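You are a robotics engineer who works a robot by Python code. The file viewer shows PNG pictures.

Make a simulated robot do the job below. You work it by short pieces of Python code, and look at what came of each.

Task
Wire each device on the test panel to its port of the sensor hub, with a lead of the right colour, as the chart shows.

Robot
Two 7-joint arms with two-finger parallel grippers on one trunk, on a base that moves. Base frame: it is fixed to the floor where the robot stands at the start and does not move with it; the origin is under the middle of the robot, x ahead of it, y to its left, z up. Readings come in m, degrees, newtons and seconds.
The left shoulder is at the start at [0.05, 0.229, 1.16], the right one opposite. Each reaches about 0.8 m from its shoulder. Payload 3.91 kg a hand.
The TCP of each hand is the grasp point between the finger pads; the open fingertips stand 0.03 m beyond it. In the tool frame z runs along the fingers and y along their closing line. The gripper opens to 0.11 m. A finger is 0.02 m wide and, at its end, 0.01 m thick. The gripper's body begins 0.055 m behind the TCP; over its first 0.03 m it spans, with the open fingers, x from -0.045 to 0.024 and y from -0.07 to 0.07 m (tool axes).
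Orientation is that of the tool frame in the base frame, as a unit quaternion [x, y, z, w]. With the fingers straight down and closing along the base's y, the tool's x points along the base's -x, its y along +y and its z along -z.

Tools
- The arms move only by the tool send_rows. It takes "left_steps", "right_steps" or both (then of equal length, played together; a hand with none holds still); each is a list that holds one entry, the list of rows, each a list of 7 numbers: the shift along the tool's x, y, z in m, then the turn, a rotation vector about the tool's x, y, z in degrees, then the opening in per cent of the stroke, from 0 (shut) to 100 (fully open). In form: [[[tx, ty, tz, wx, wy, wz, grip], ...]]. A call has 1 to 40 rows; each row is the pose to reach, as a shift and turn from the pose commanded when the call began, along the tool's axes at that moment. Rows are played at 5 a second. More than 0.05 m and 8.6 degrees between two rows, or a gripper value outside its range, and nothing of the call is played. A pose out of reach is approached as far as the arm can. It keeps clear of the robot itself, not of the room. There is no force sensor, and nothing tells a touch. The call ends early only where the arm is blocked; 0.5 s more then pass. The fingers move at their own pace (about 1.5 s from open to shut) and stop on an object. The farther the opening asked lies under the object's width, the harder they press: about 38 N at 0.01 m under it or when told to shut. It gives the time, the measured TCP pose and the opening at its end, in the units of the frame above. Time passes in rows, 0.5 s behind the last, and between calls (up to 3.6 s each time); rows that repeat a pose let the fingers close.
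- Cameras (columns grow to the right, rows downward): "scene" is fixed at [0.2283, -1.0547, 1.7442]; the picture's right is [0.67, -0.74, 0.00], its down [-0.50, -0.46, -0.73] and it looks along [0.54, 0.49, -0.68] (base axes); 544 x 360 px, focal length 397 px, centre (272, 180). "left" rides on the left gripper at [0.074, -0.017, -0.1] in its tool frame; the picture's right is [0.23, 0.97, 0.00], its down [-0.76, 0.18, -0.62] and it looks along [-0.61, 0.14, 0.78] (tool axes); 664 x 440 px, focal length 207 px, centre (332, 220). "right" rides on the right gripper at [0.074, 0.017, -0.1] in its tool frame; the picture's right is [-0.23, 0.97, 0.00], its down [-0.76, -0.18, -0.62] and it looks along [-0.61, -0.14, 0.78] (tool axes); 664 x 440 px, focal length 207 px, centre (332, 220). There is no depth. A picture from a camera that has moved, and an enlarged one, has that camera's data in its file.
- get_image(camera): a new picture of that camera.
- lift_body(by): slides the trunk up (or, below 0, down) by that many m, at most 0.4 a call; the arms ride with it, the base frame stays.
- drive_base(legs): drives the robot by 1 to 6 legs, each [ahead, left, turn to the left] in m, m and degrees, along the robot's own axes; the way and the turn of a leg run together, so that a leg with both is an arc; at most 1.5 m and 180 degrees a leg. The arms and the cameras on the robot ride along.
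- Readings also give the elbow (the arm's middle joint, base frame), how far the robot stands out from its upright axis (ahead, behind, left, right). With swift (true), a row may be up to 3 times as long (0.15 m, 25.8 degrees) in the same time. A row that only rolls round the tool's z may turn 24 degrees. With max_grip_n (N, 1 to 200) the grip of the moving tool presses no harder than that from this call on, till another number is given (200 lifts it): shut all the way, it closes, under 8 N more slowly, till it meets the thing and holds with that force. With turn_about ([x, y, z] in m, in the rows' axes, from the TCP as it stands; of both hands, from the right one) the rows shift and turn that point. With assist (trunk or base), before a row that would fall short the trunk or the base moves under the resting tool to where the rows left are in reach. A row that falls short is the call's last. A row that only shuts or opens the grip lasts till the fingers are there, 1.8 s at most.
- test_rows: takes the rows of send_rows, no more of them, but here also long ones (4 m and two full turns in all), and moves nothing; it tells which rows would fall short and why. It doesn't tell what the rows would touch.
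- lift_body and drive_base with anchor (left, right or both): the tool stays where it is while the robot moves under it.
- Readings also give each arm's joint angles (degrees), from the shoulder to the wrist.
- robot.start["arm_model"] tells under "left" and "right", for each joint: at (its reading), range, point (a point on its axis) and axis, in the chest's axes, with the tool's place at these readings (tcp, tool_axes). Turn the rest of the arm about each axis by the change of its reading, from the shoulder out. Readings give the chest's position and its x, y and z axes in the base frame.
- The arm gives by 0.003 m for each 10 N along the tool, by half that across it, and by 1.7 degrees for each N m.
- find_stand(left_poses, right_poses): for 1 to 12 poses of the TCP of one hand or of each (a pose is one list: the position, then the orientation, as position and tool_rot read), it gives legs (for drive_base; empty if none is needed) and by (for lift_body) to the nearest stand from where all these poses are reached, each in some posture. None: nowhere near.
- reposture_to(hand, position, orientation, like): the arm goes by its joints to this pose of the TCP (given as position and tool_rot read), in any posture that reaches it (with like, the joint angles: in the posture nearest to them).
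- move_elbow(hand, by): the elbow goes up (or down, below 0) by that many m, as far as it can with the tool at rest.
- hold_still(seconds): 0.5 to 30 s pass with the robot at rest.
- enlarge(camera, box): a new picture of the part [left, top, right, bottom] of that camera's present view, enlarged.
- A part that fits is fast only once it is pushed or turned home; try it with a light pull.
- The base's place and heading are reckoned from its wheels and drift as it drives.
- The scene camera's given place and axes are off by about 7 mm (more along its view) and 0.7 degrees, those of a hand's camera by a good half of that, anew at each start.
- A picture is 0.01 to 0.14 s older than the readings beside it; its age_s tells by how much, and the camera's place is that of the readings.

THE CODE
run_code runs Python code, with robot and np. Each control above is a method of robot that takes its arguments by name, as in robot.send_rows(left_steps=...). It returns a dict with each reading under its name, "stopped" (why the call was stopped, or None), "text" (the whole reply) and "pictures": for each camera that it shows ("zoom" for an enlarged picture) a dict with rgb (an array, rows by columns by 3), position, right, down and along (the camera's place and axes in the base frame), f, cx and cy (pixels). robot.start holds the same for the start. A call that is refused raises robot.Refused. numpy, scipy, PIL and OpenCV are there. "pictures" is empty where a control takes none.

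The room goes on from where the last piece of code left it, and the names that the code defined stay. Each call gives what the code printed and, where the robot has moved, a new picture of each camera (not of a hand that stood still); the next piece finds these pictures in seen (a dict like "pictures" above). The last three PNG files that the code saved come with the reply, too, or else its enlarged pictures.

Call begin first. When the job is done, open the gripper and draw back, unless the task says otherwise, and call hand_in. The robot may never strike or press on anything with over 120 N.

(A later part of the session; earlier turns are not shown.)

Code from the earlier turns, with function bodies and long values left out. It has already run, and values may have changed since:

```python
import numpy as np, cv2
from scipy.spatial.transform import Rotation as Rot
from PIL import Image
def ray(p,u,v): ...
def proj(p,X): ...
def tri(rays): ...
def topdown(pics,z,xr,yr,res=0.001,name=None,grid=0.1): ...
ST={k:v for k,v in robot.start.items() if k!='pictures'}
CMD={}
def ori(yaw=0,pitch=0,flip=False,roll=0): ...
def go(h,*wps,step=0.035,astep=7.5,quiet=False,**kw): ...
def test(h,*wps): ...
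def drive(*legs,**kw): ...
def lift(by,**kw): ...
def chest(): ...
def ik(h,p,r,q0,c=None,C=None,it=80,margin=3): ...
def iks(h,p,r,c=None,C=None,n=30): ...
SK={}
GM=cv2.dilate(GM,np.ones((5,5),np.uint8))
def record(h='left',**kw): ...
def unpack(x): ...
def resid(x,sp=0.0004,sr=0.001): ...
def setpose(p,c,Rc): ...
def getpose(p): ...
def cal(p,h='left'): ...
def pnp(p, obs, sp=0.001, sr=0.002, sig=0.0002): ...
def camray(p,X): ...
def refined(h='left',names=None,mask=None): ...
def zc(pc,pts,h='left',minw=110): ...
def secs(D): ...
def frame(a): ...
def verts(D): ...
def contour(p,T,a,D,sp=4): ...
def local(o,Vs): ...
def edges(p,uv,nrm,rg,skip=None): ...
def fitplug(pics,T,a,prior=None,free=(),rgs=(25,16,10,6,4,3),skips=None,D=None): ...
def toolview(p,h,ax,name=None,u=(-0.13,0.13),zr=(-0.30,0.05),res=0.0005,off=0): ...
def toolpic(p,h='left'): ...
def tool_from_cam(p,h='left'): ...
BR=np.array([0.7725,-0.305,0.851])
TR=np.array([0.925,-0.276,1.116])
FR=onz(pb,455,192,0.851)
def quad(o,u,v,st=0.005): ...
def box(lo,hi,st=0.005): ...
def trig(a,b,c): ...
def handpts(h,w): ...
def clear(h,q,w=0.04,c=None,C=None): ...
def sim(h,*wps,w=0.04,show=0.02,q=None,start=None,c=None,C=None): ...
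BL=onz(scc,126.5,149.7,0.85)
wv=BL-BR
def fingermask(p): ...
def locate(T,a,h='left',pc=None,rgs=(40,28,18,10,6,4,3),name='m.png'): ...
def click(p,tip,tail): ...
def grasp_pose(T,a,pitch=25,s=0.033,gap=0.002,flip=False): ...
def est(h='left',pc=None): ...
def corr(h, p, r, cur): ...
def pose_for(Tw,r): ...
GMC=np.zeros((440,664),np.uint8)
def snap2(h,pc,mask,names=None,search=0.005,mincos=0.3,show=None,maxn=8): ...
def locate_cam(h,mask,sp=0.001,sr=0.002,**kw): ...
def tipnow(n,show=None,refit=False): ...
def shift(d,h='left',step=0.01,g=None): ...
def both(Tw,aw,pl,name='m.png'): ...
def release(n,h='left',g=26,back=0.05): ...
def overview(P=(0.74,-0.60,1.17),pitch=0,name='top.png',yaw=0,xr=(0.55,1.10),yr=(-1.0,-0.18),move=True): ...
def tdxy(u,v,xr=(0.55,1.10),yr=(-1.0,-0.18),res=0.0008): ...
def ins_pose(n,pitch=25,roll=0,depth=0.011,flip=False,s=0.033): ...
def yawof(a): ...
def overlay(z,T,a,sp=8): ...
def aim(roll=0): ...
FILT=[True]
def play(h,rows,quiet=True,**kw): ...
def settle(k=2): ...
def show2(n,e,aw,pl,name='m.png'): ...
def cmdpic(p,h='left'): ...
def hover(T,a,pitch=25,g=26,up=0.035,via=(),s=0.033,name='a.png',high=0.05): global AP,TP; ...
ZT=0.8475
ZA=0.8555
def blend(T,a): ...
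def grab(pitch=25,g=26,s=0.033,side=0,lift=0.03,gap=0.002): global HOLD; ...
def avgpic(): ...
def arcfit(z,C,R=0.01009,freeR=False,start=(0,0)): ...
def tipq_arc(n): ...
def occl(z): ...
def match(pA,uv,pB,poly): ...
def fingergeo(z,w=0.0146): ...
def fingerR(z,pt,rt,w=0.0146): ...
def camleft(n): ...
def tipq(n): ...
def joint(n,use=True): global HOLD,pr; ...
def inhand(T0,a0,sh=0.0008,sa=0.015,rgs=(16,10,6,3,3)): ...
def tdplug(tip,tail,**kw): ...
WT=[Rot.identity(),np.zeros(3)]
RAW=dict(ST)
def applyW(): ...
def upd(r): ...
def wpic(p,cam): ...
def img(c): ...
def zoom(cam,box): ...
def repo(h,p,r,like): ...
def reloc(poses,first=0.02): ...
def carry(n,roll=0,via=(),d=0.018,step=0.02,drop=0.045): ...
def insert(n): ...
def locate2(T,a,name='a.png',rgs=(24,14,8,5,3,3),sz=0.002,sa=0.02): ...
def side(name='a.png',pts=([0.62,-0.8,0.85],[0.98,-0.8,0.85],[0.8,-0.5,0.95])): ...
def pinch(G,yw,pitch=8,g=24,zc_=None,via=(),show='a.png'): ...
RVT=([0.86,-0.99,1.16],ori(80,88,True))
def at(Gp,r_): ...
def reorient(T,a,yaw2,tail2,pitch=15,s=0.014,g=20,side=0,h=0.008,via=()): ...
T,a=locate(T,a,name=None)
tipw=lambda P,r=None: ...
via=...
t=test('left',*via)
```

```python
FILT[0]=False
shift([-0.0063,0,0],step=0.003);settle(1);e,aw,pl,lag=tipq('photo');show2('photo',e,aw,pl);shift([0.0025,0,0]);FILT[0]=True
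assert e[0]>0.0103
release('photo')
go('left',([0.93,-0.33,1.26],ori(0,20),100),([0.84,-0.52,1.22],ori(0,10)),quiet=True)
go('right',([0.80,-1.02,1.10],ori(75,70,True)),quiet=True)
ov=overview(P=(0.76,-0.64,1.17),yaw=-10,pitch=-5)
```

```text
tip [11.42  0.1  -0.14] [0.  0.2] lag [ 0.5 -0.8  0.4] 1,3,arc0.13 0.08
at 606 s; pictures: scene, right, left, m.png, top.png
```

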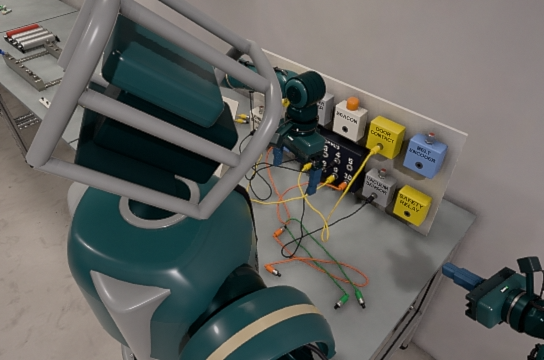

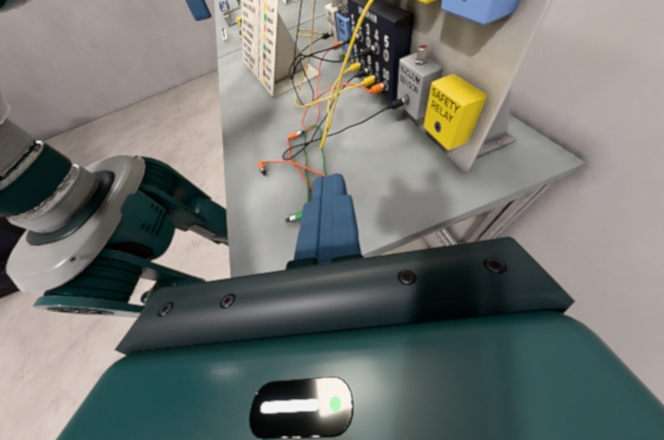

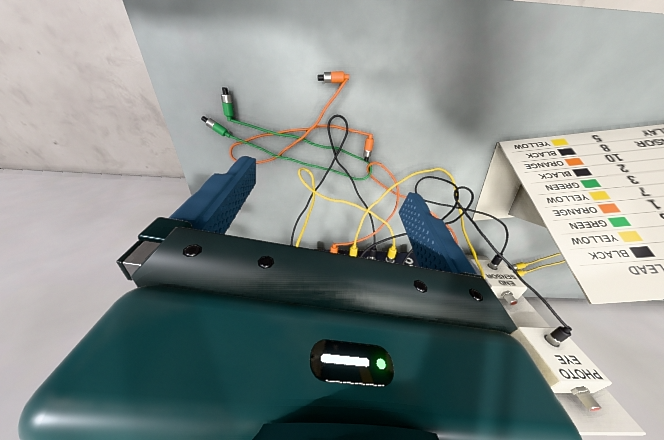

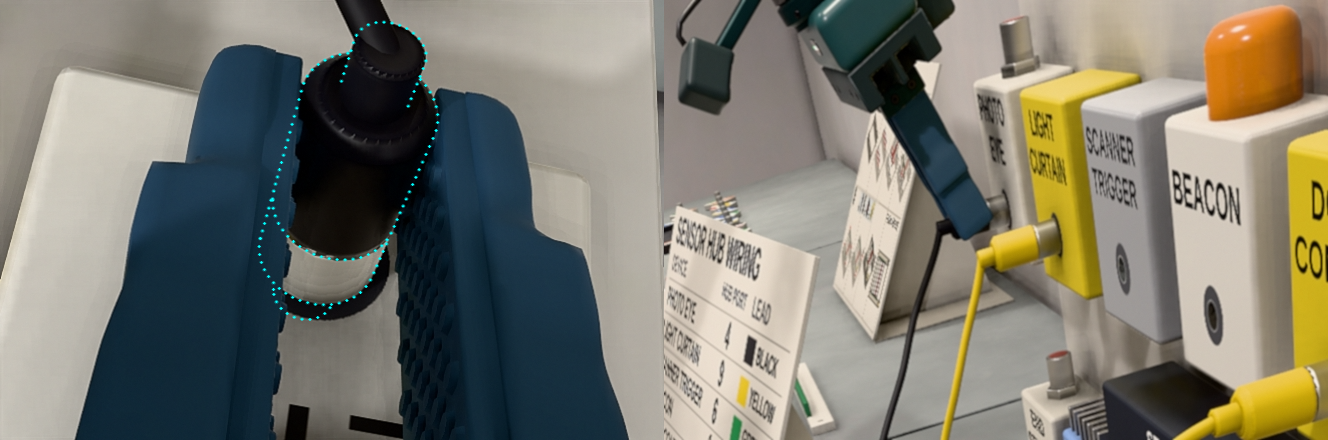

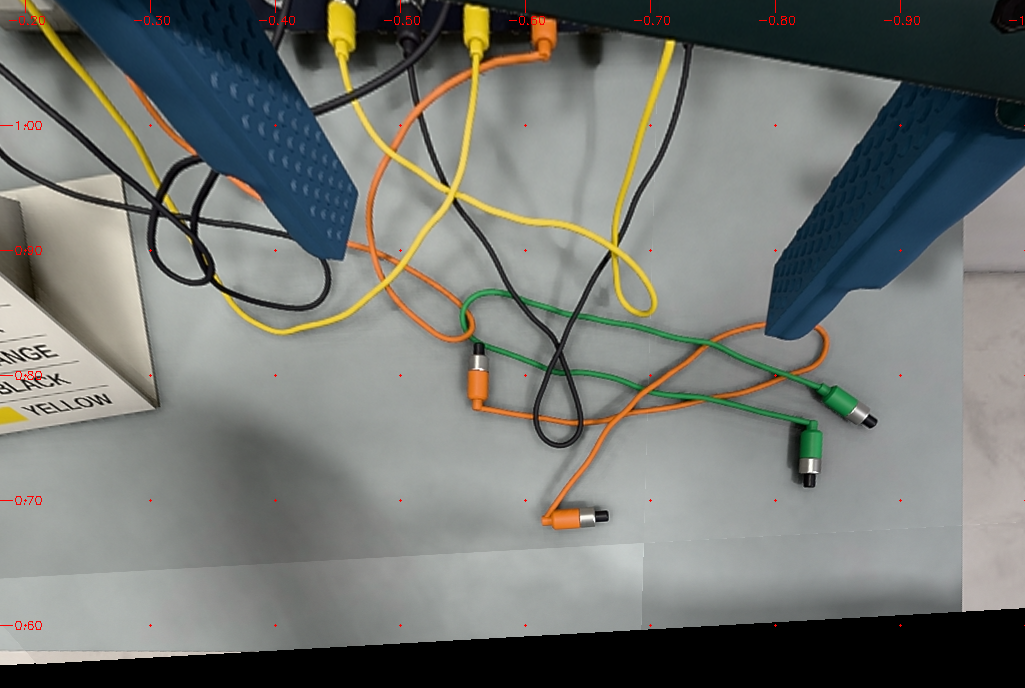

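```python
go('right',([0.66,-1.08,1.28],ori(70,55,True)))
go('left',([0.74,-0.50,1.28],ori(-10,5),26))
print(ST['left_elbow'],ST['right_elbow'],ST['stands out'])
def drive_to(x,y,th):
    bx,by,bt=RAW['robot x, y, heading'];Rw,t=WT;b=Rw.apply([bx,by,0])+t;bt+=np.degrees(Rw.as_rotvec()[2])
    d=Rot.from_euler('z',-bt,degrees=True).apply([x-b[0],y-b[1],0]);legs=[]
    if np.hypot(d[0],d[1])>0.002: legs.append([d[0],d[1],0])
    if abs(th-bt)>0.3: legs.append([0,0,th-bt])
    r=drive(*legs);bx,by,bt=RAW['robot x, y, heading'];print('world',Rw.apply([bx,by,0])+t);return r
r=drive_to(0.36,-0.02,-12)
print(test('left',([0.92,0.22,1.25],ori(0,25))))
```

```text
right at [ 0.6597 -1.0782  1.2799] err mm [-0.3  1.8 -0.1] ang 0.29 w 0.0 q [48.7, 84.4, -26.5, 107.9, -39.4, 82.5, -55.6] t 607.4
left at [ 0.7399 -0.5001  1.2789] err mm [-0.1 -0.1 -1.1] ang 0.19 w 0.029 q [104.2, 71.1, -63.3, 128.3, 115.9, -115.2, 68.4] t 609.1
[ 0.666 -0.241  1.322] [ 0.331 -1.244  1.274] [0.423, 0.295, 0.583, 0.597]
base [0.3692, -0.014, -12.0] None
world [ 0.367  -0.0134  0.    ]
every row is in reach
at 616 s; pictures: scene, right, left
```

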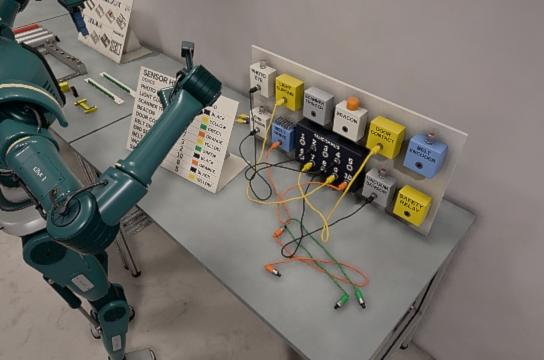

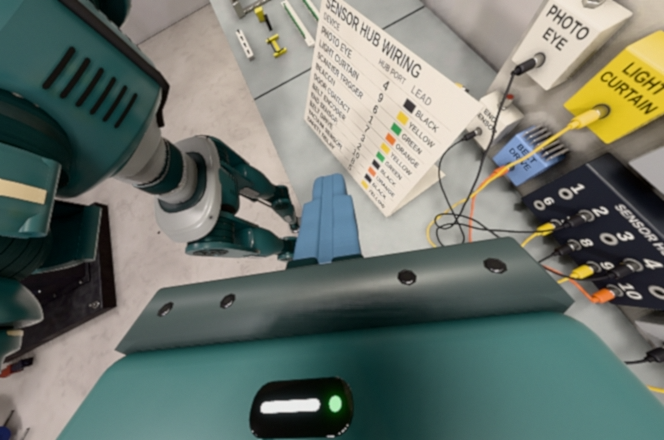

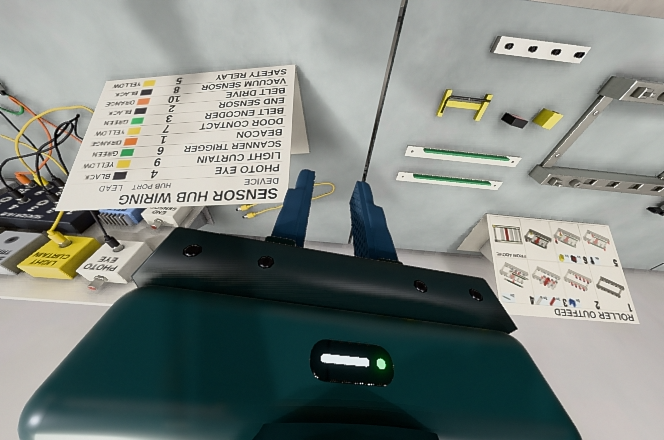

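```python
pl=cal(img('left'));im=pl['rgb'].copy()
for P_ in (BR,BL,TR,TR+wv,FR+wv):
    u,v=proj(pl,P_);cv2.drawMarker(im,(int(u),int(v)),(255,0,0),0,8)
Image.fromarray(im).save('b.png')
go('left',([0.92,0.25,1.20],ori(0,25)),([1.0,0.25,1.05],ori(0,35)))
pl=cmdpic(img('left'));z=zc(pl,[[1.08,0.12,ZT],[1.16,0.26,ZT]]);Image.fromarray(z['rgb']).save('a.png');print(ST['left_elbow'])
```

```text
left at [0.9983 0.2504 1.0524] err mm [-1.7  0.4  2.4] ang 0.27 w 0.029 q [72.9, 65.0, -81.8, 96.2, 55.5, -59.0, 51.4] t 618.7
[0.656 0.437 1.241]
at 619 s; pictures: scene, left, b.png, a.png
```

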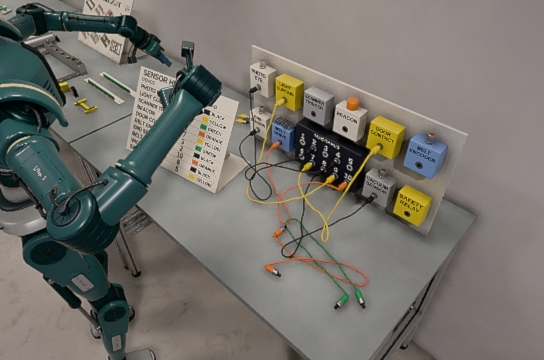

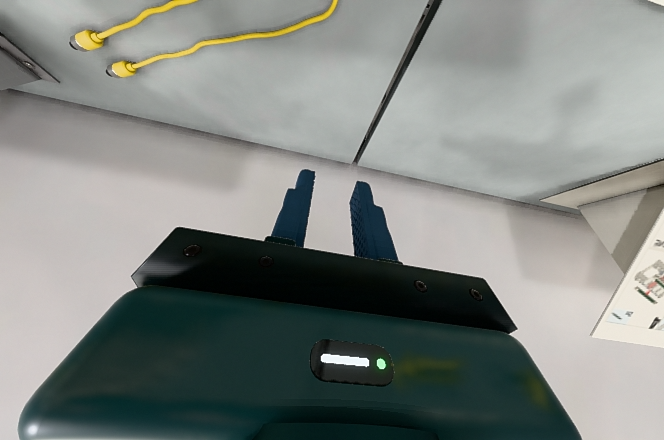

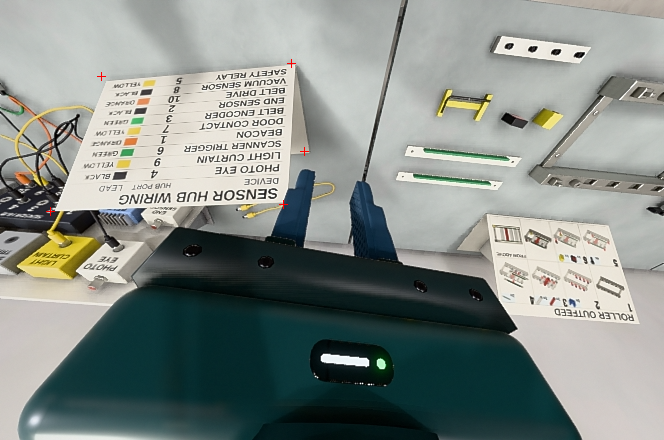

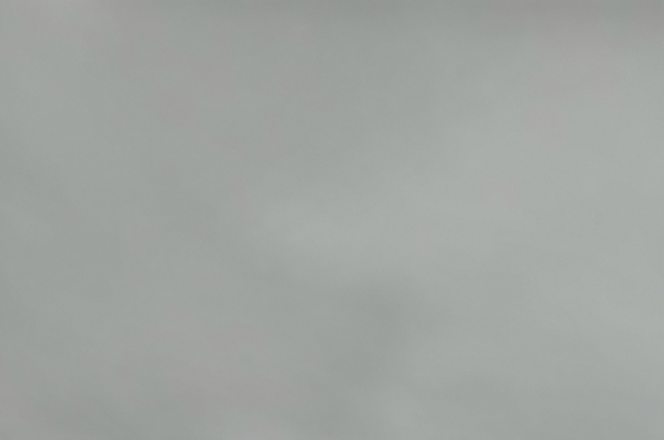

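```python
pb_=cal(seen['left']) if False else None
def nudgeW(d):
    d=np.array(d,float);WT[1]=WT[1]+d;applyW()
    for h in CMD: CMD[h]=(CMD[h][0]+d,CMD[h][1])
nudgeW([0,-0.012,0])
go('left',([0.96,0.22,1.02],ori(0,20)),quiet=True)
pl=cmdpic(img('left'));o=topdown([pl,zc(pl,[[0.95,0.1,ZT],[1.06,0.27,ZT]])],ZT+0.002,(0.90,1.2),(-0.15,0.32),0.0006,'a.png',grid=0.05)
```

```text
at 619 s; pictures: scene, left, a.png
```

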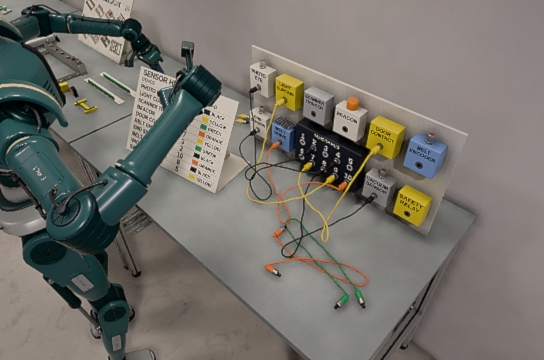

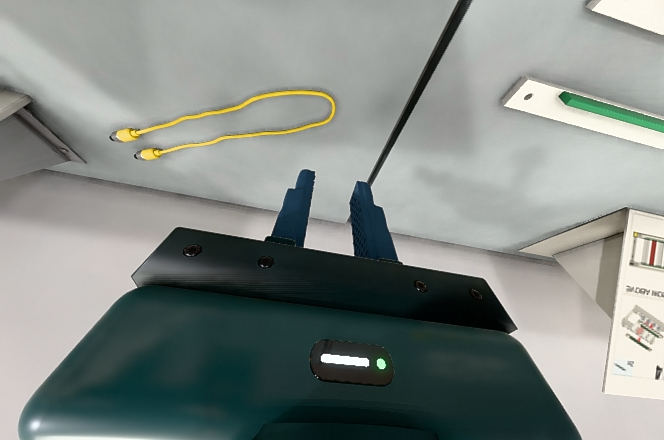

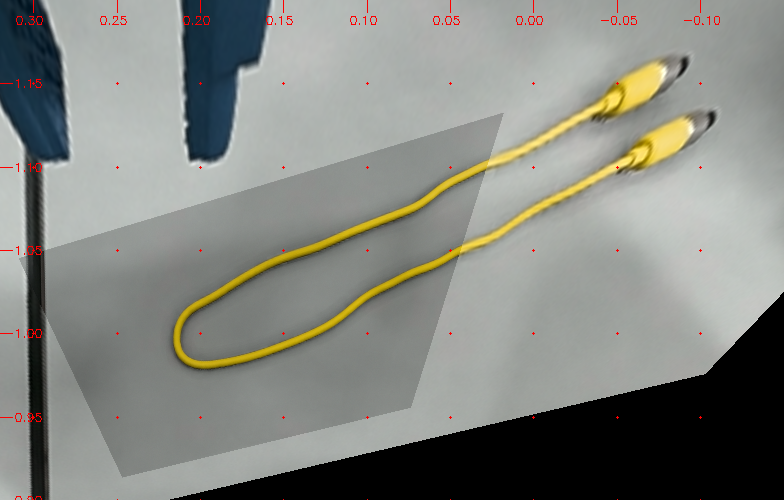

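```python
gp,r=pinch([0.998,0.2135],0,pitch=10,g=18)
w=[(gp+[0,0.01,0.06],r),([0.98,0.25,1.10],r),([0.96,0.26,1.27],ori(0,20))]
sim('left',*w,w=0.004,show=0.05)
go('left',*w,step=0.012)
```

```text
sim err 0.0001 margin 44 q [ 63.  44. -85.  62.  73. -60.  34.] {'fing-table': 1}
pinch width 0.0034
sim err 0.0000 margin 15 q [  99.   62.  -72.   88.   81. -100.   35.] {'fing-table': 21}
left at [0.9612 0.2604 1.2691] err mm [ 1.2  0.4 -0.9] ang 0.29 w 0.0034 q [98.2, 61.2, -71.2, 87.3, 80.2, -100.3, 34.9] t 630.6
at 631 s; pictures: scene, left
```

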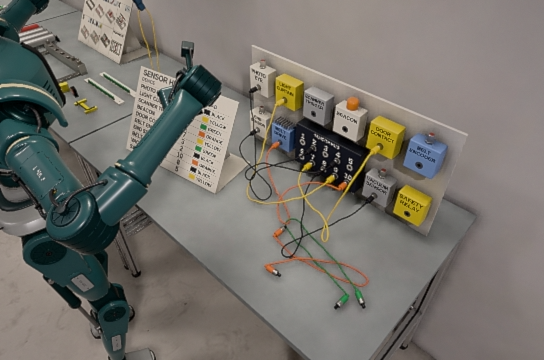

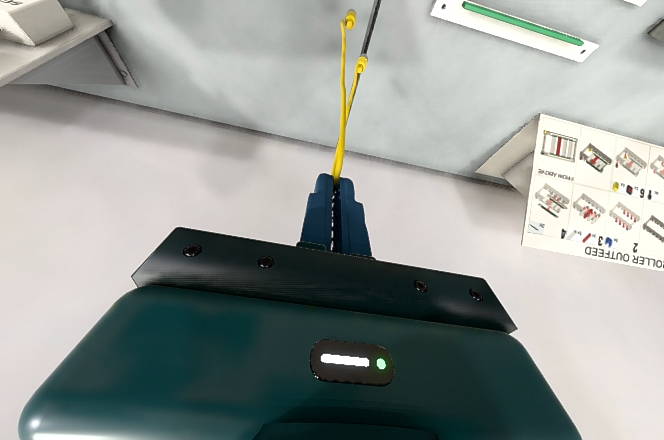

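```python
w=[([0.85,0.28,1.36],ori(0,25)),([0.70,0.32,1.38],ori(0,15))]
sim('left',*w,w=0.004,show=0.05);print(test('left',*w))
w=[([0.85,0.28,1.36],ori(0,25)),([0.72,0.40,1.38],ori(0,20,roll=15))]
sim('left',*w,w=0.004,show=0.05);print(test('left',*w))
w=[([0.85,0.25,1.36],ori(0,25)),([0.72,0.10,1.38],ori(0,10,roll=-30))]
sim('left',*w,w=0.004,show=0.05);print(test('left',*w))
w=[([0.88,0.25,1.40],ori(0,35)),([0.86,0.22,1.55],ori(0,55))]
sim('left',*w,w=0.004,show=0.05);print(test('left',*w))
```

```text
sim err 0.0588 margin 1 q [ 169.   83. -115.  117.  114. -114.   50.] {}
left hand would fall short: row 4 (row 4: joint 1, 6 at its end (1 is at the shoulder); short by 0.061 m and 4.0 degrees; another posture of the arm reaches the last pose; with assist the robot looks for a place from which the rows are in reach)
sim err 0.0894 margin 1 q [ 169.   90. -116.  113.   86. -114.   22.] {}
left hand would fall short: row 4 (row 4: joint 1, 6 at its end (1 is at the shoulder); short by 0.09 m and 8.0 degrees; another posture of the arm reaches the last pose; with assist the robot looks for a place from which the rows are in reach)
sim err 0.0000 margin 1 q [110.  63. -55. 120. 123. -97.  86.] {}
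every row is in reach
sim err 0.0000 margin 3 q [ 127.   53.  -60.   94.   72. -112.   41.] {}
every row is in reach
at 636 s; pictures: scene
```

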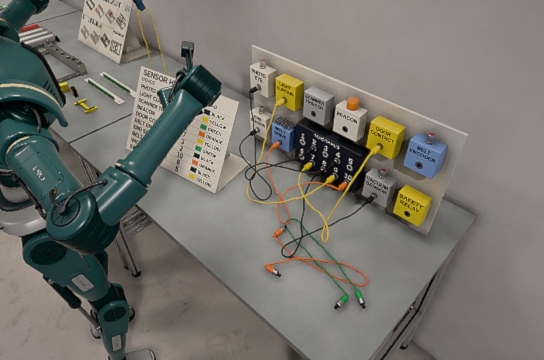

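```python
go('left',([0.89,0.26,1.35],ori(0,27)),step=0.015)
drive_to(0.165,-0.02,-12)
drive_to(0.165,-0.72,-12)
upd(robot.hold_still(seconds=2));print(ST['left_position'])
print(test('left',([0.68,-0.50,1.22],ori(0,10))))
```

```text
left at [0.8906 0.2609 1.3498] err mm [ 0.6  0.9 -0.2] ang 0.09 w 0.0034 q [107.6, 67.1, -66.5, 100.6, 84.7, -108.3, 41.7] t 641.3
base [0.1634, -0.0094, -11.8] None
world [ 0.1612 -0.0219  0.    ]
base [0.1698, -0.6968, -11.6] None
world [ 0.1713 -0.7093  0.    ]
[ 0.6891 -0.4204  1.3515]
every row is in reach
at 653 s; pictures: scene, right, left
```

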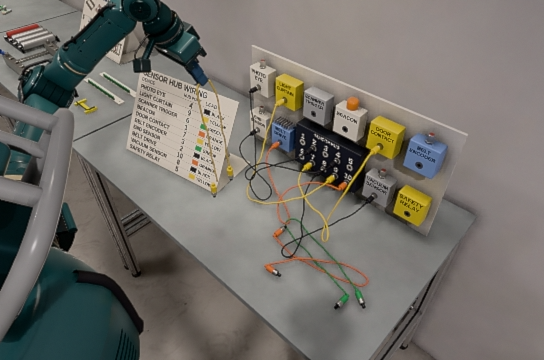

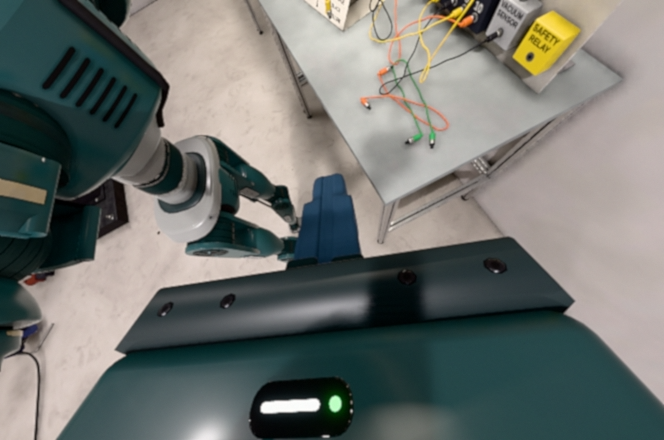

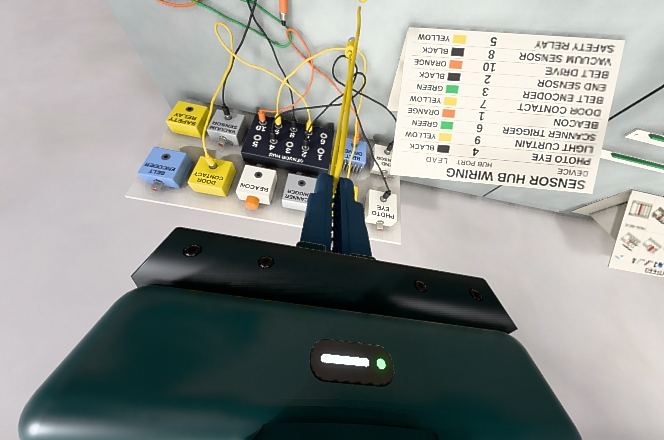

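```python
def reloc(poses,first=0.02,mask=None,g=100):
    A=[];B=[];yaws=[]
    for i,ps in enumerate(poses):
        if ps is not None: go('left',ps+(g,),quiet=True);settle()
        pc=cal(img('left'));res=snap2('left',pc,GM if mask is None else mask,search=first,maxn=8)
        if len(res)<3: print('few rings',list(res));continue
        c,Rc,x,rms=pnp(pc,[(SK[n],camray(pc,d['X'])) for n,d in res.items()],0.02,0.016)
        dR=Rot.from_matrix(Rc@getpose(pc)[1].T);print(list(res),(x[:3]*1000).round(1),np.degrees(dR.as_rotvec()).round(2),round(rms,2))
        if rms<0.8: A.append(pc['position']);B.append(c);yaws.append(dR.as_rotvec()[2])
    if not A: print('no fix');return
    dR=Rot.from_rotvec([0,0,np.mean(yaws)]);dt=np.mean(B,0)-dR.apply(np.mean(A,0));dt[2]=0
    WT[0]=dR*WT[0];WT[1]=dR.apply(WT[1])+dt;applyW()
    for h in CMD: CMD[h]=(dR.apply(CMD[h][0])+dt,dR*CMD[h][1])
    print('yaw fix %.2f'%np.degrees(np.mean(yaws)),'shift',((np.mean(B,0)-np.mean(A,0))*1000).round(1))
reloc([None],first=0.022,mask=GMC)
go('left',([0.67,-0.52,1.24],ori(0,0)),step=0.012,astep=4);upd(robot.hold_still(seconds=2))
zs=zoom('scene',[170,150,330,300]);Image.fromarray(zs['rgb']).save('a.png')
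pl=cal(img('left'))
```

```text
['scan', 'beacon', '1', '3', '5', '6'] [-3.3  0.7  0.5] [ 0.01  0.14 -2.05] 0.11
yaw fix -2.05 shift [-3.3  0.7  0.5]
left at [ 0.6697 -0.5193  1.2427] err mm [-0.3  0.7  2.7] ang 0.17 w 0.0034 q [107.2, 54.4, -86.3, 95.5, 102.0, -106.3, 56.3] t 664.5
at 667 s; pictures: scene, left, a.png
```

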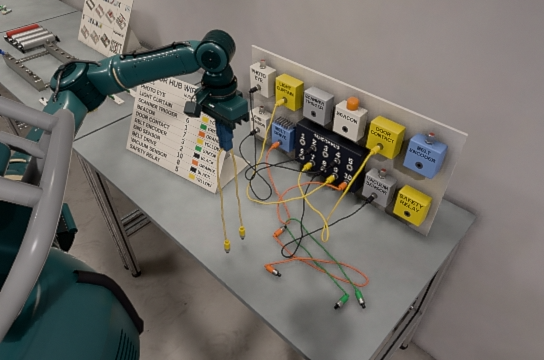

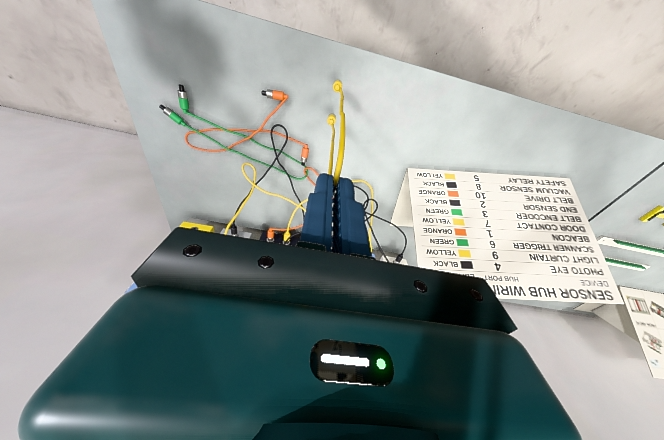

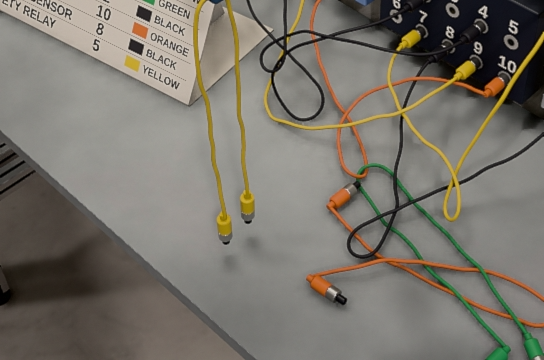

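```python
zsc=cal(zs,'scene')
P1,e1=tri([ray(zsc,225,232),ray(pl,338,86)]);P2,e2=tri([ray(zsc,248,211),ray(pl,330,119)]);print(P1,e1,P2,e2)
p0=CMD['left'][0];dx=0.665-(P1[0]+P2[0])/2;h=min(P1[2],P2[2])-0.022-ZT;print(dx,h)
x=p0[0]+dx;z1=p0[2]-h+0.008
w=[([x,-0.60,z1+0.015],ori(0,0)),([x,-0.585,z1],None),([x,-0.50,z1-0.04],None),([x,-0.40,z1-0.12],None),([x,-0.28,z1-0.24],None),([x,-0.18,ZT+0.04],None),([x,-0.16,ZT+0.034],None)]
sim('left',*w,w=0.004,show=0.04);t=test('left',*w);print(t);assert 'every' in t
go('left',*w,step=0.015)
go('left',(None,None,18),quiet=True);shift([0,0,0.06],step=0.015)
ov=overview(P=(0.70,-0.42,1.12),pitch=-3,yr=(-0.9,-0.05))
```

```text
[ 0.6416 -0.5224  0.893 ] [0.0037, 0.0037] [ 0.6918 -0.5198  0.8881] [0.0064, 0.0064]
-0.001687413953063155 0.018597485826335247
sim err 0.0002 margin 9 q [  66.   72. -104.   53.  108.  -56.  -10.] {'fing-table': 4}
every row is in reach
left at [ 0.6666 -0.1604  0.8847] err mm [-1.6226 -0.4     3.2   ] ang 0.29 w 0.0034 q [64.6, 72.6, -101.8, 53.8, 106.6, -56.9, -9.8] t 681.4
at 686 s; pictures: scene, left, top.png
```

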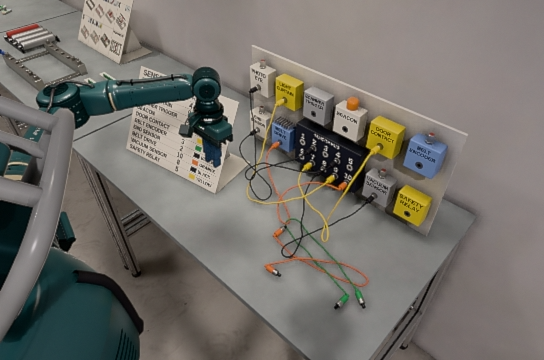

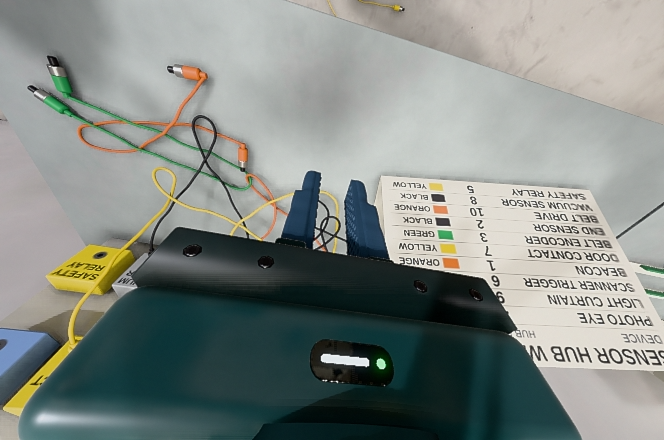

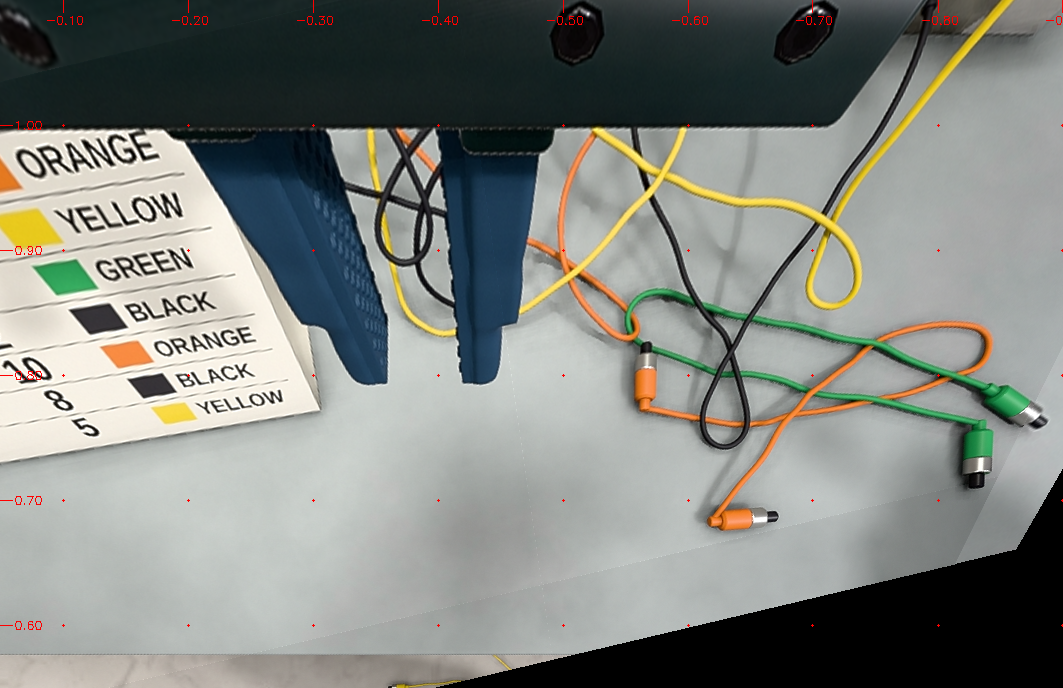

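```python
go('left',([0.58,-0.36,1.05],ori(0,-25),100))
pf=cal(img('left'))
o=topdown([pf]+[setpose(zoom('left',bx),*getpose(pf)) for bx in ([170,0,500,220],)],0.004,(0.0,0.9),(-0.9,0.1),0.0012,'a.png')
print(ST['text'])
```

```text
left at [ 0.5769 -0.3604  1.0505] err mm [-3.1 -0.4  0.5] ang 0.23 w 0.1096 q [87.2, 78.7, -98.0, 99.8, 101.8, -100.0, 34.7] t 687.9
t: 687.9
left_position: [0.5778, -0.3507, 1.0505]
left_tool_rot: [-0.016, 0.976, -0.004, -0.215]
left_width: 0.1096
left_joint angles: [87.2, 78.7, -98.0, 99.8, 101.8, -100.0, 34.7]
left_elbow: [0.4004, -0.2033, 1.2792]
right_position: [0.468, -1.0596, 1.2799]
right_tool_rot: [0.712, 0.529, 0.37, -0.276]
right_width: 0.0
right_joint angles: [49.1, 84.1, -26.7, 107.8, -39.5, 82.7, -55.7]
right_elbow: [0.1511, -1.2418, 1.2704]
left joints allow a turn about the tool's z of: [200.0, -130.0]
trunk travel left (down, up): [-0.505, -0.002]
robot x, y, heading: [0.1698, -0.6969, -11.6]
stands out: [0.465, 0.295, 0.587, 0.597]
chest position: [0.1662, -0.6956, 1.2858]
chest axes: [[0.9797, -0.2007, 0.0], [0.2007, 0.9797, 0.0], [0.0, 0.0, 1.0]]
at 688 s; pictures: scene, left, a.png
```

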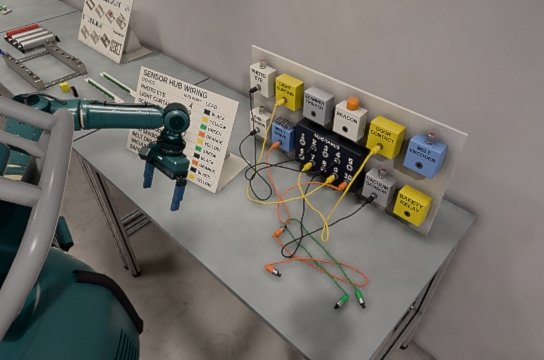

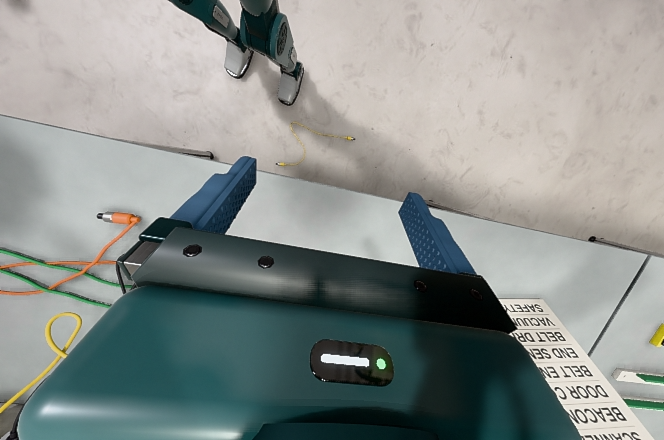

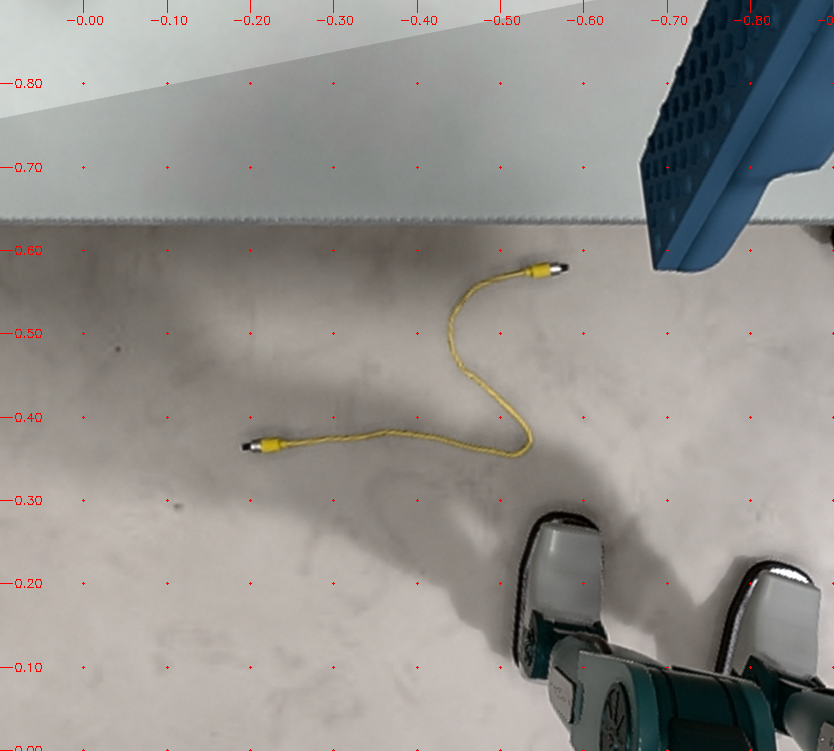

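```python
go('left',([0.52,-0.36,1.10],ori(0,0),26),quiet=True)
drive_to(0.02,-0.72,-13.6)
drive_to(0.02,-0.33,-13.6)
drive_to(0.02,-0.33,-70)
TA=np.array([0.365,-0.19,0.008]);aA=np.array([0,1.,0])
ZT0,ZA0=ZT,ZA
ZT,ZA=0.0,0.008
gp,gr=grasp_pose(TA,aA,20)
ZT,ZA=ZT0,ZA0
Rw,t=WT
r=robot.find_stand(left_poses=[[float(x) for x in list(Rw.inv().apply(gp-t))+list((Rw.inv()*gr).as_quat())]]);print(r['text'])
c,C=chest();c2=c-[0,0,0.5]
for s in iks('left',gp,gr,c2,C,n=25)[:8]: print(round(s[0]),s[1].round(0),s[2].round(2))
print(ST['left_joint angles'],ST['left_position'],c)
```

```text
base [0.0266, -0.7267, -11.3] None
world [ 0.0146 -0.7195  0.    ]
base [0.02, -0.3289, -11.5] None
world [ 0.02   -0.3217  0.    ]
base [0.0221, -0.3401, -68.8] None
world [ 0.0218 -0.333   0.    ]
legs: None
by: None
25 [  14.   29. -122.   42.   67.  -19. -146.] [ 0.4  -0.32  0.51]
16 [ 15.  -7. 124.  42. 119.  23. -89.] [ 0.26 -0.37  0.48]
16 [  17.   27. -131.   42. -109.   16.   38.] [ 0.4  -0.33  0.51]
15 [-18.  11.   0.  42.   7. -43. 157.] [ 0.29 -0.21  0.49]
13 [  17.   26. -134.   42.   72.  -15. -142.] [ 0.4  -0.33  0.51]
8 [  19.   25. -139.   42. -105.   13.   41.] [ 0.39 -0.34  0.51]
7 [  19.   25. -140.   42. -105.   13.   41.] [ 0.39 -0.34  0.51]
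6 [  19.   25. -141.   42. -105.   13.   41.] [ 0.39 -0.34  0.51]
[92.0, 101.5, -90.8, 130.5, 90.6, -91.3, 42.4] [ 0.4992 -0.4606  1.0987] [ 0.0219 -0.3324  1.2854]
at 699 s; pictures: scene, right, left
```

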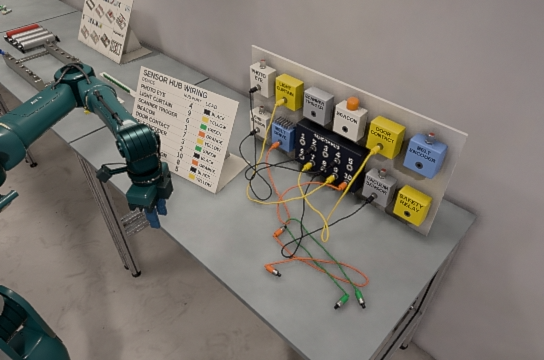

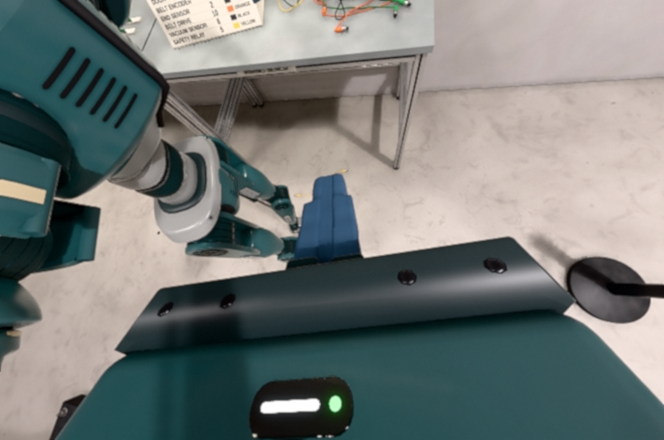

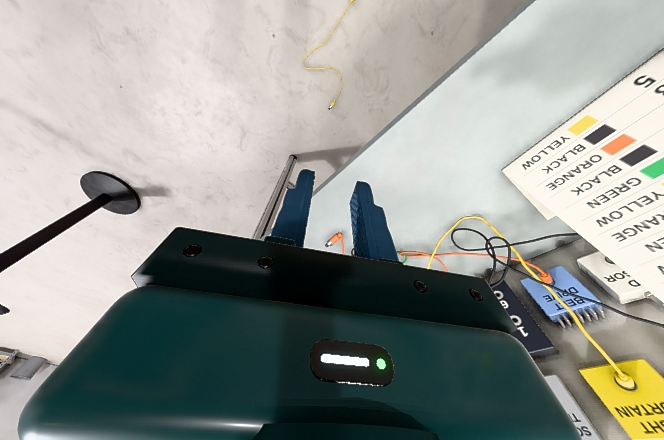

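```python
P=gp+[0,0,0.5+0.09]
for name,w in (('neg',[([0.44,-0.42,0.98],ori(-110,0)),([0.40,-0.33,0.80],ori(-190,5)),(P,gr)]),('pos',[([0.44,-0.42,0.98],ori(0,0)),([0.40,-0.33,0.80],ori(50,5)),(P,gr)])):
    print(name);sim('left',*w,w=0.03,show=0.08);print(test('left',*w,(P-[0,0,0.09],gr)))
```

```text
neg
sim err 0.0002 margin 1 q [  36.   39. -146.   79.   32.  -25.  -98.] {}
every row is in reach
pos
sim err 0.0013 margin 1 q [-36.  24. -10.  79.  15. -60. 171.] {}
every row is in reach
at 699 s; pictures: scene
```

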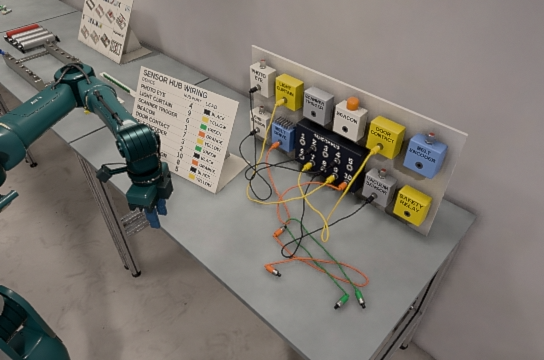

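```python
for wp in [([0.44,-0.42,0.98],ori(-110,0)),([0.40,-0.33,0.80],ori(-190,5)),(P,gr)]:
    go('left',wp);print(ST['left_elbow'])
    assert ST['left_elbow'][0]<0.50 or ST['left_elbow'][2]>1.0
r=lift(-0.28);print(r['text'])
```

```text
left at [ 0.4396 -0.4205  0.9826] err mm [-0.4 -0.5  2.6] ang 0.17 w 0.0288 q [76.0, 102.5, -106.6, 140.3, 67.8, -68.9, 2.4] t 700.7
[ 0.529 -0.158  1.289]
left at [ 0.4005 -0.3287  0.803 ] err mm [0.5 1.3 3. ] ang 0.23 w 0.0288 q [49.1, 83.4, -125.8, 121.2, 28.6, -34.2, -48.2] t 703.5
[ 0.555 -0.232  1.242]
left at [ 0.3635 -0.233   0.6265] err mm [-1.5    -0.5696  2.5902] ang 0.09 w 0.0288 q [25.9, 46.9, -125.9, 80.2, 36.3, -31.8, -117.2] t 706.2
[ 0.485 -0.315  1.079]
chest [ 0.0215 -0.3312  1.0852] None
t: 709.1
left_position: [0.3607, -0.2296, 0.427]
left_tool_rot: [0.707, -0.685, -0.125, -0.121]
left_width: 0.0288
left_joint angles: [25.9, 47.0, -125.7, 80.3, 36.4, -31.9, -117.4]
left_elbow: [0.4893, -0.3092, 0.8816]
left hand out of reach, approached as far as the arm can: row 1 (row 1: the arm would meet the robot's body; short by 0.08 m and 0.0 degrees)
right_position: [-0.1216, -0.79, 1.0796]
right_tool_rot: [0.879, 0.12, 0.457, -0.063]
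right_width: 0.0
right_joint angles: [48.8, 84.0, -26.4, 107.8, -39.5, 82.8, -55.7]
right_elbow: [-0.4457, -0.6163, 1.0719]
trunk travel left (down, up): [-0.305, 0.198]
robot x, y, heading: [0.0221, -0.3401, -68.8]
stands out: [0.423, 0.295, 0.516, 0.597]
chest position: [0.0218, -0.3383, 1.0852]
chest axes: [[0.3562, -0.9344, 0.0], [0.9344, 0.3562, 0.0], [0.0, 0.0, 1.0]]
at 709 s; pictures: scene, right, left
```

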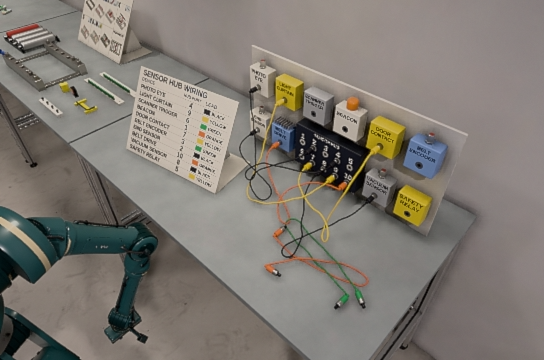

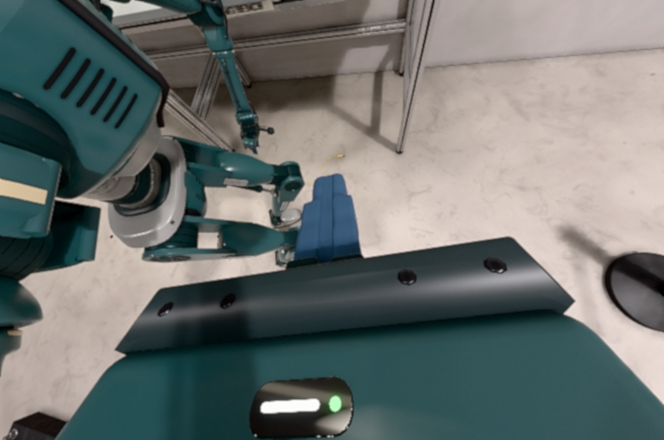

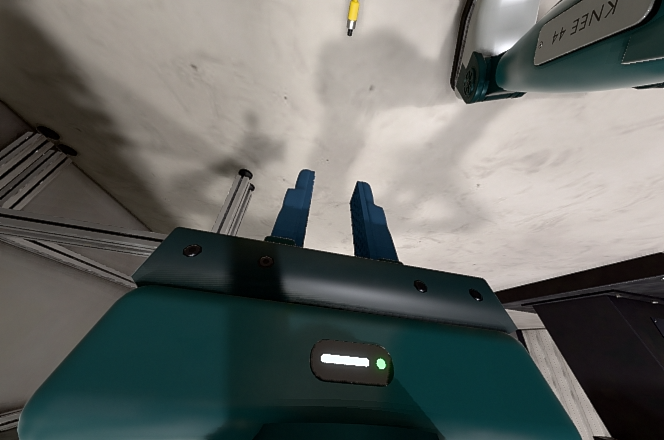

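```python
drive_to(-0.05,-0.33,-70)
Rw,t=WT
def fs(p,r,h='left'):
    o=robot.find_stand(**{h+'_poses':[[float(x) for x in list(Rw.inv().apply(np.array(p)-t))+list((Rw.inv()*r).as_quat())]]});return o['text'].replace('\n',' ')
for z_ in (0.032,0.06,0.12):
    for nm,r_ in (('90/20',ori(90,20)),('90/0',ori(90,0)),('0/25',ori(0,25)),('-90/0',ori(-90,0)),('0/45f',ori(0,45,True))):
        print(z_,nm,fs([0.365,-0.225,z_],r_))
print(ST['left_position'],ST['chest position'])
for dx in (0,0.04,0.07,0.10):
    p=CMD['left'][0]+[dx,0,0];print(dx,test('left',(p,None),(p-[0,0,0.07],None)))
```

```text
base [-0.0497, -0.341, -68.4] None
world [-0.05   -0.3317  0.    ]
0.032 90/20 legs: None by: None
0.032 90/0 legs: [[-0.3, 0.3, 0.0], [0.0, 0.0, -60.0]] by: -0.3
0.032 0/25 legs: None by: None
0.032 -90/0 legs: [[0.375, 0.3, 0.0], [0.0, 0.0, 90.0]] by: -0.3
0.032 0/45f legs: None by: None
0.06 90/20 legs: [] by: -0.3
0.06 90/0 legs: [[-0.075, 0.075, 0.0]] by: -0.3
0.06 0/25 legs: [[-0.075, 0.0, 0.0]] by: -0.3
0.06 -90/0 legs: [[-0.075, 0.075, 0.0]] by: -0.3
0.06 0/45f legs: None by: None
0.12 90/20 legs: [] by: -0.3
0.12 90/0 legs: [[-0.075, 0.075, 0.0]] by: -0.3
0.12 0/25 legs: [[-0.075, 0.0, 0.0]] by: -0.3
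0.12 -90/0 legs: [[-0.075, 0.075, 0.0]] by: -0.3
0.12 0/45f legs: [[-0.15, 0.0, 0.0]] by: -0.3
[ 0.2905 -0.2274  0.4269] [-0.0495 -0.3292  1.084 ]
0 left hand would fall short: row 2 (row 2: the arm would meet the robot's body; short by 0.05 m and 0.0 degrees; no clear posture reaches the last pose from here; it does with the base -0.1 m ahead and 0.0 to the left and the trunk moved by -0.15; it does with the tool turned by [-11.0, 10.0, 4.0] degrees about the base axes; with assist the robot looks for a place from which the rows are in reach)
0.04 every row is in reach
0.07 every row is in reach
0.1 left hand would fall short: row 2 (row 2: joint 7 at its end (1 is at the shoulder); short by 0.011 m and 0.0 degrees; another posture of the arm reaches the last pose; with assist the robot looks for a place from which the rows are in reach)
at 711 s; pictures: scene, right, left
```

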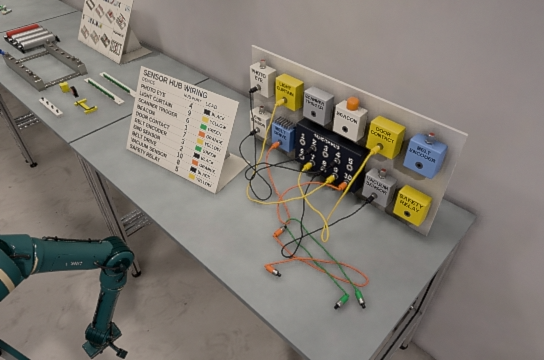

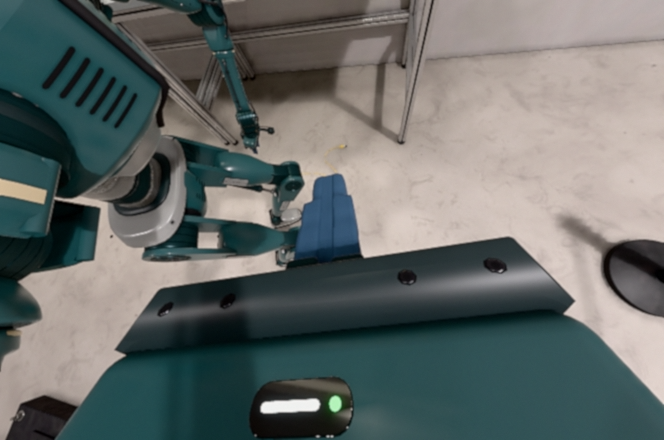

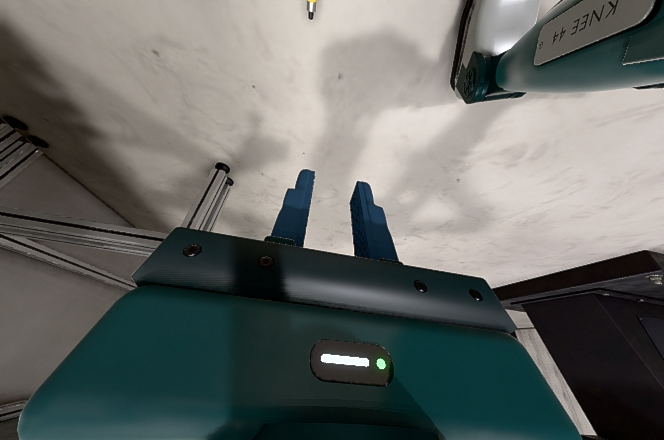

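```python
p,r=CMD['left'];go('left',(p+[0.055,0,0.0],r));print(ST['left_elbow'])
r=lift(-0.15);print(ST['left_position'],ST['left_elbow'],'out of reach' in r['text'])
r=lift(-0.153);print(r['text'])
```

```text
left at [ 0.3447 -0.2256  0.4293] err mm [-0.8  1.8  2.4] ang 0.00 w 0.0288 q [26.6, 51.9, -123.9, 76.7, 45.2, -27.1, -130.8] t 712.3
[ 0.429 -0.297  0.897]
chest [-0.05   -0.3309  0.9353] None
[ 0.3441 -0.2256  0.2795] [ 0.43  -0.297  0.746] False
chest [-0.0504 -0.3296  0.7834] None
t: 717.1
left_position: [0.3415, -0.2243, 0.1277]
left_tool_rot: [0.71, -0.682, -0.126, -0.121]
left_width: 0.0288
left_joint angles: [26.2, 51.7, -123.3, 76.1, 45.7, -27.1, -131.6]
left_elbow: [0.4303, -0.2927, 0.5947]
right_position: [-0.191, -0.7913, 0.7762]
right_tool_rot: [0.878, 0.125, 0.458, -0.065]
right_width: 0.0
right_joint angles: [48.2, 84.1, -26.0, 107.9, -39.6, 82.7, -55.8]
right_elbow: [-0.5149, -0.619, 0.7671]
trunk travel left (down, up): [-0.002, 0.501]
robot x, y, heading: [-0.0499, -0.341, -68.4]
stands out: [0.423, 0.295, 0.531, 0.597]
chest position: [-0.0502, -0.3389, 0.7834]
chest axes: [[0.3653, -0.9309, 0.0], [0.9309, 0.3653, 0.0], [0.0, 0.0, 1.0]]
at 717 s; pictures: scene, right, left
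```

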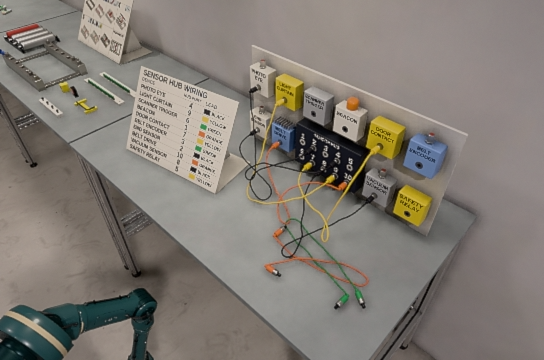

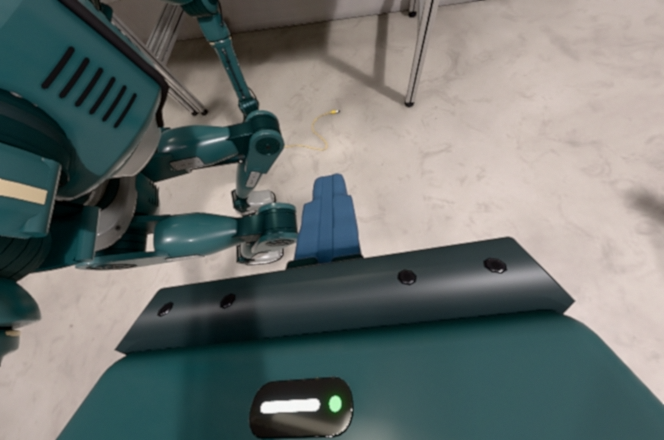

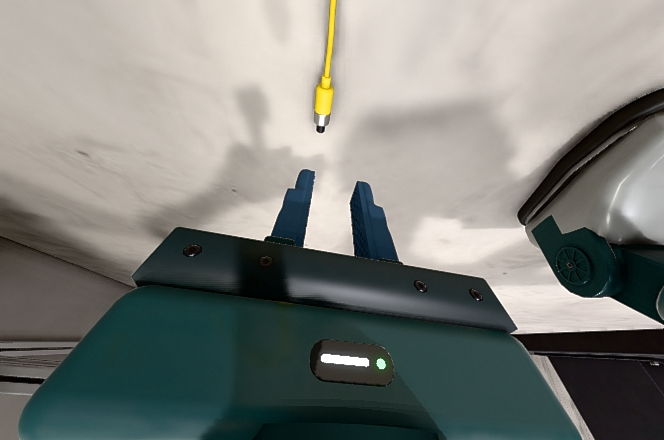

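```python
ZT,ZA=0.0,0.008
pl=cmdpic(img('left'));T,a=click(pl,(320,131),(327,77));T,a=locate2(T,a,sz=0.01)
gp,gr=grasp_pose(T,a*[1,1,0]/np.linalg.norm(a[:2]),20);print(gp)
print(test('left',(gp+[0,0,0.035],gr),(gp-[0,0,0.002],gr)))
print(ik('left',gp,gr,ST['left_joint angles']))
```

```text
len 0.0516
plug [ 0.3607 -0.1934  0.0055] yaw 94.3 dip 0.8 zG-ZA -2.9 [0.8]
[ 0.3639 -0.2357  0.0339]
left hand would fall short: row 2 (row 2: joint 7 at its end (1 is at the shoulder); short by 0.019 m and 0.0 degrees; another posture of the arm reaches the last pose; with assist the robot looks for a place from which the rows are in reach)
(array([  15.5712,   32.129 , -121.3817,   36.7748,   90.0082,  -17.0501, -169.    ]), np.float64(0.01033395219112264))
at 717 s; pictures: scene, a.png
```

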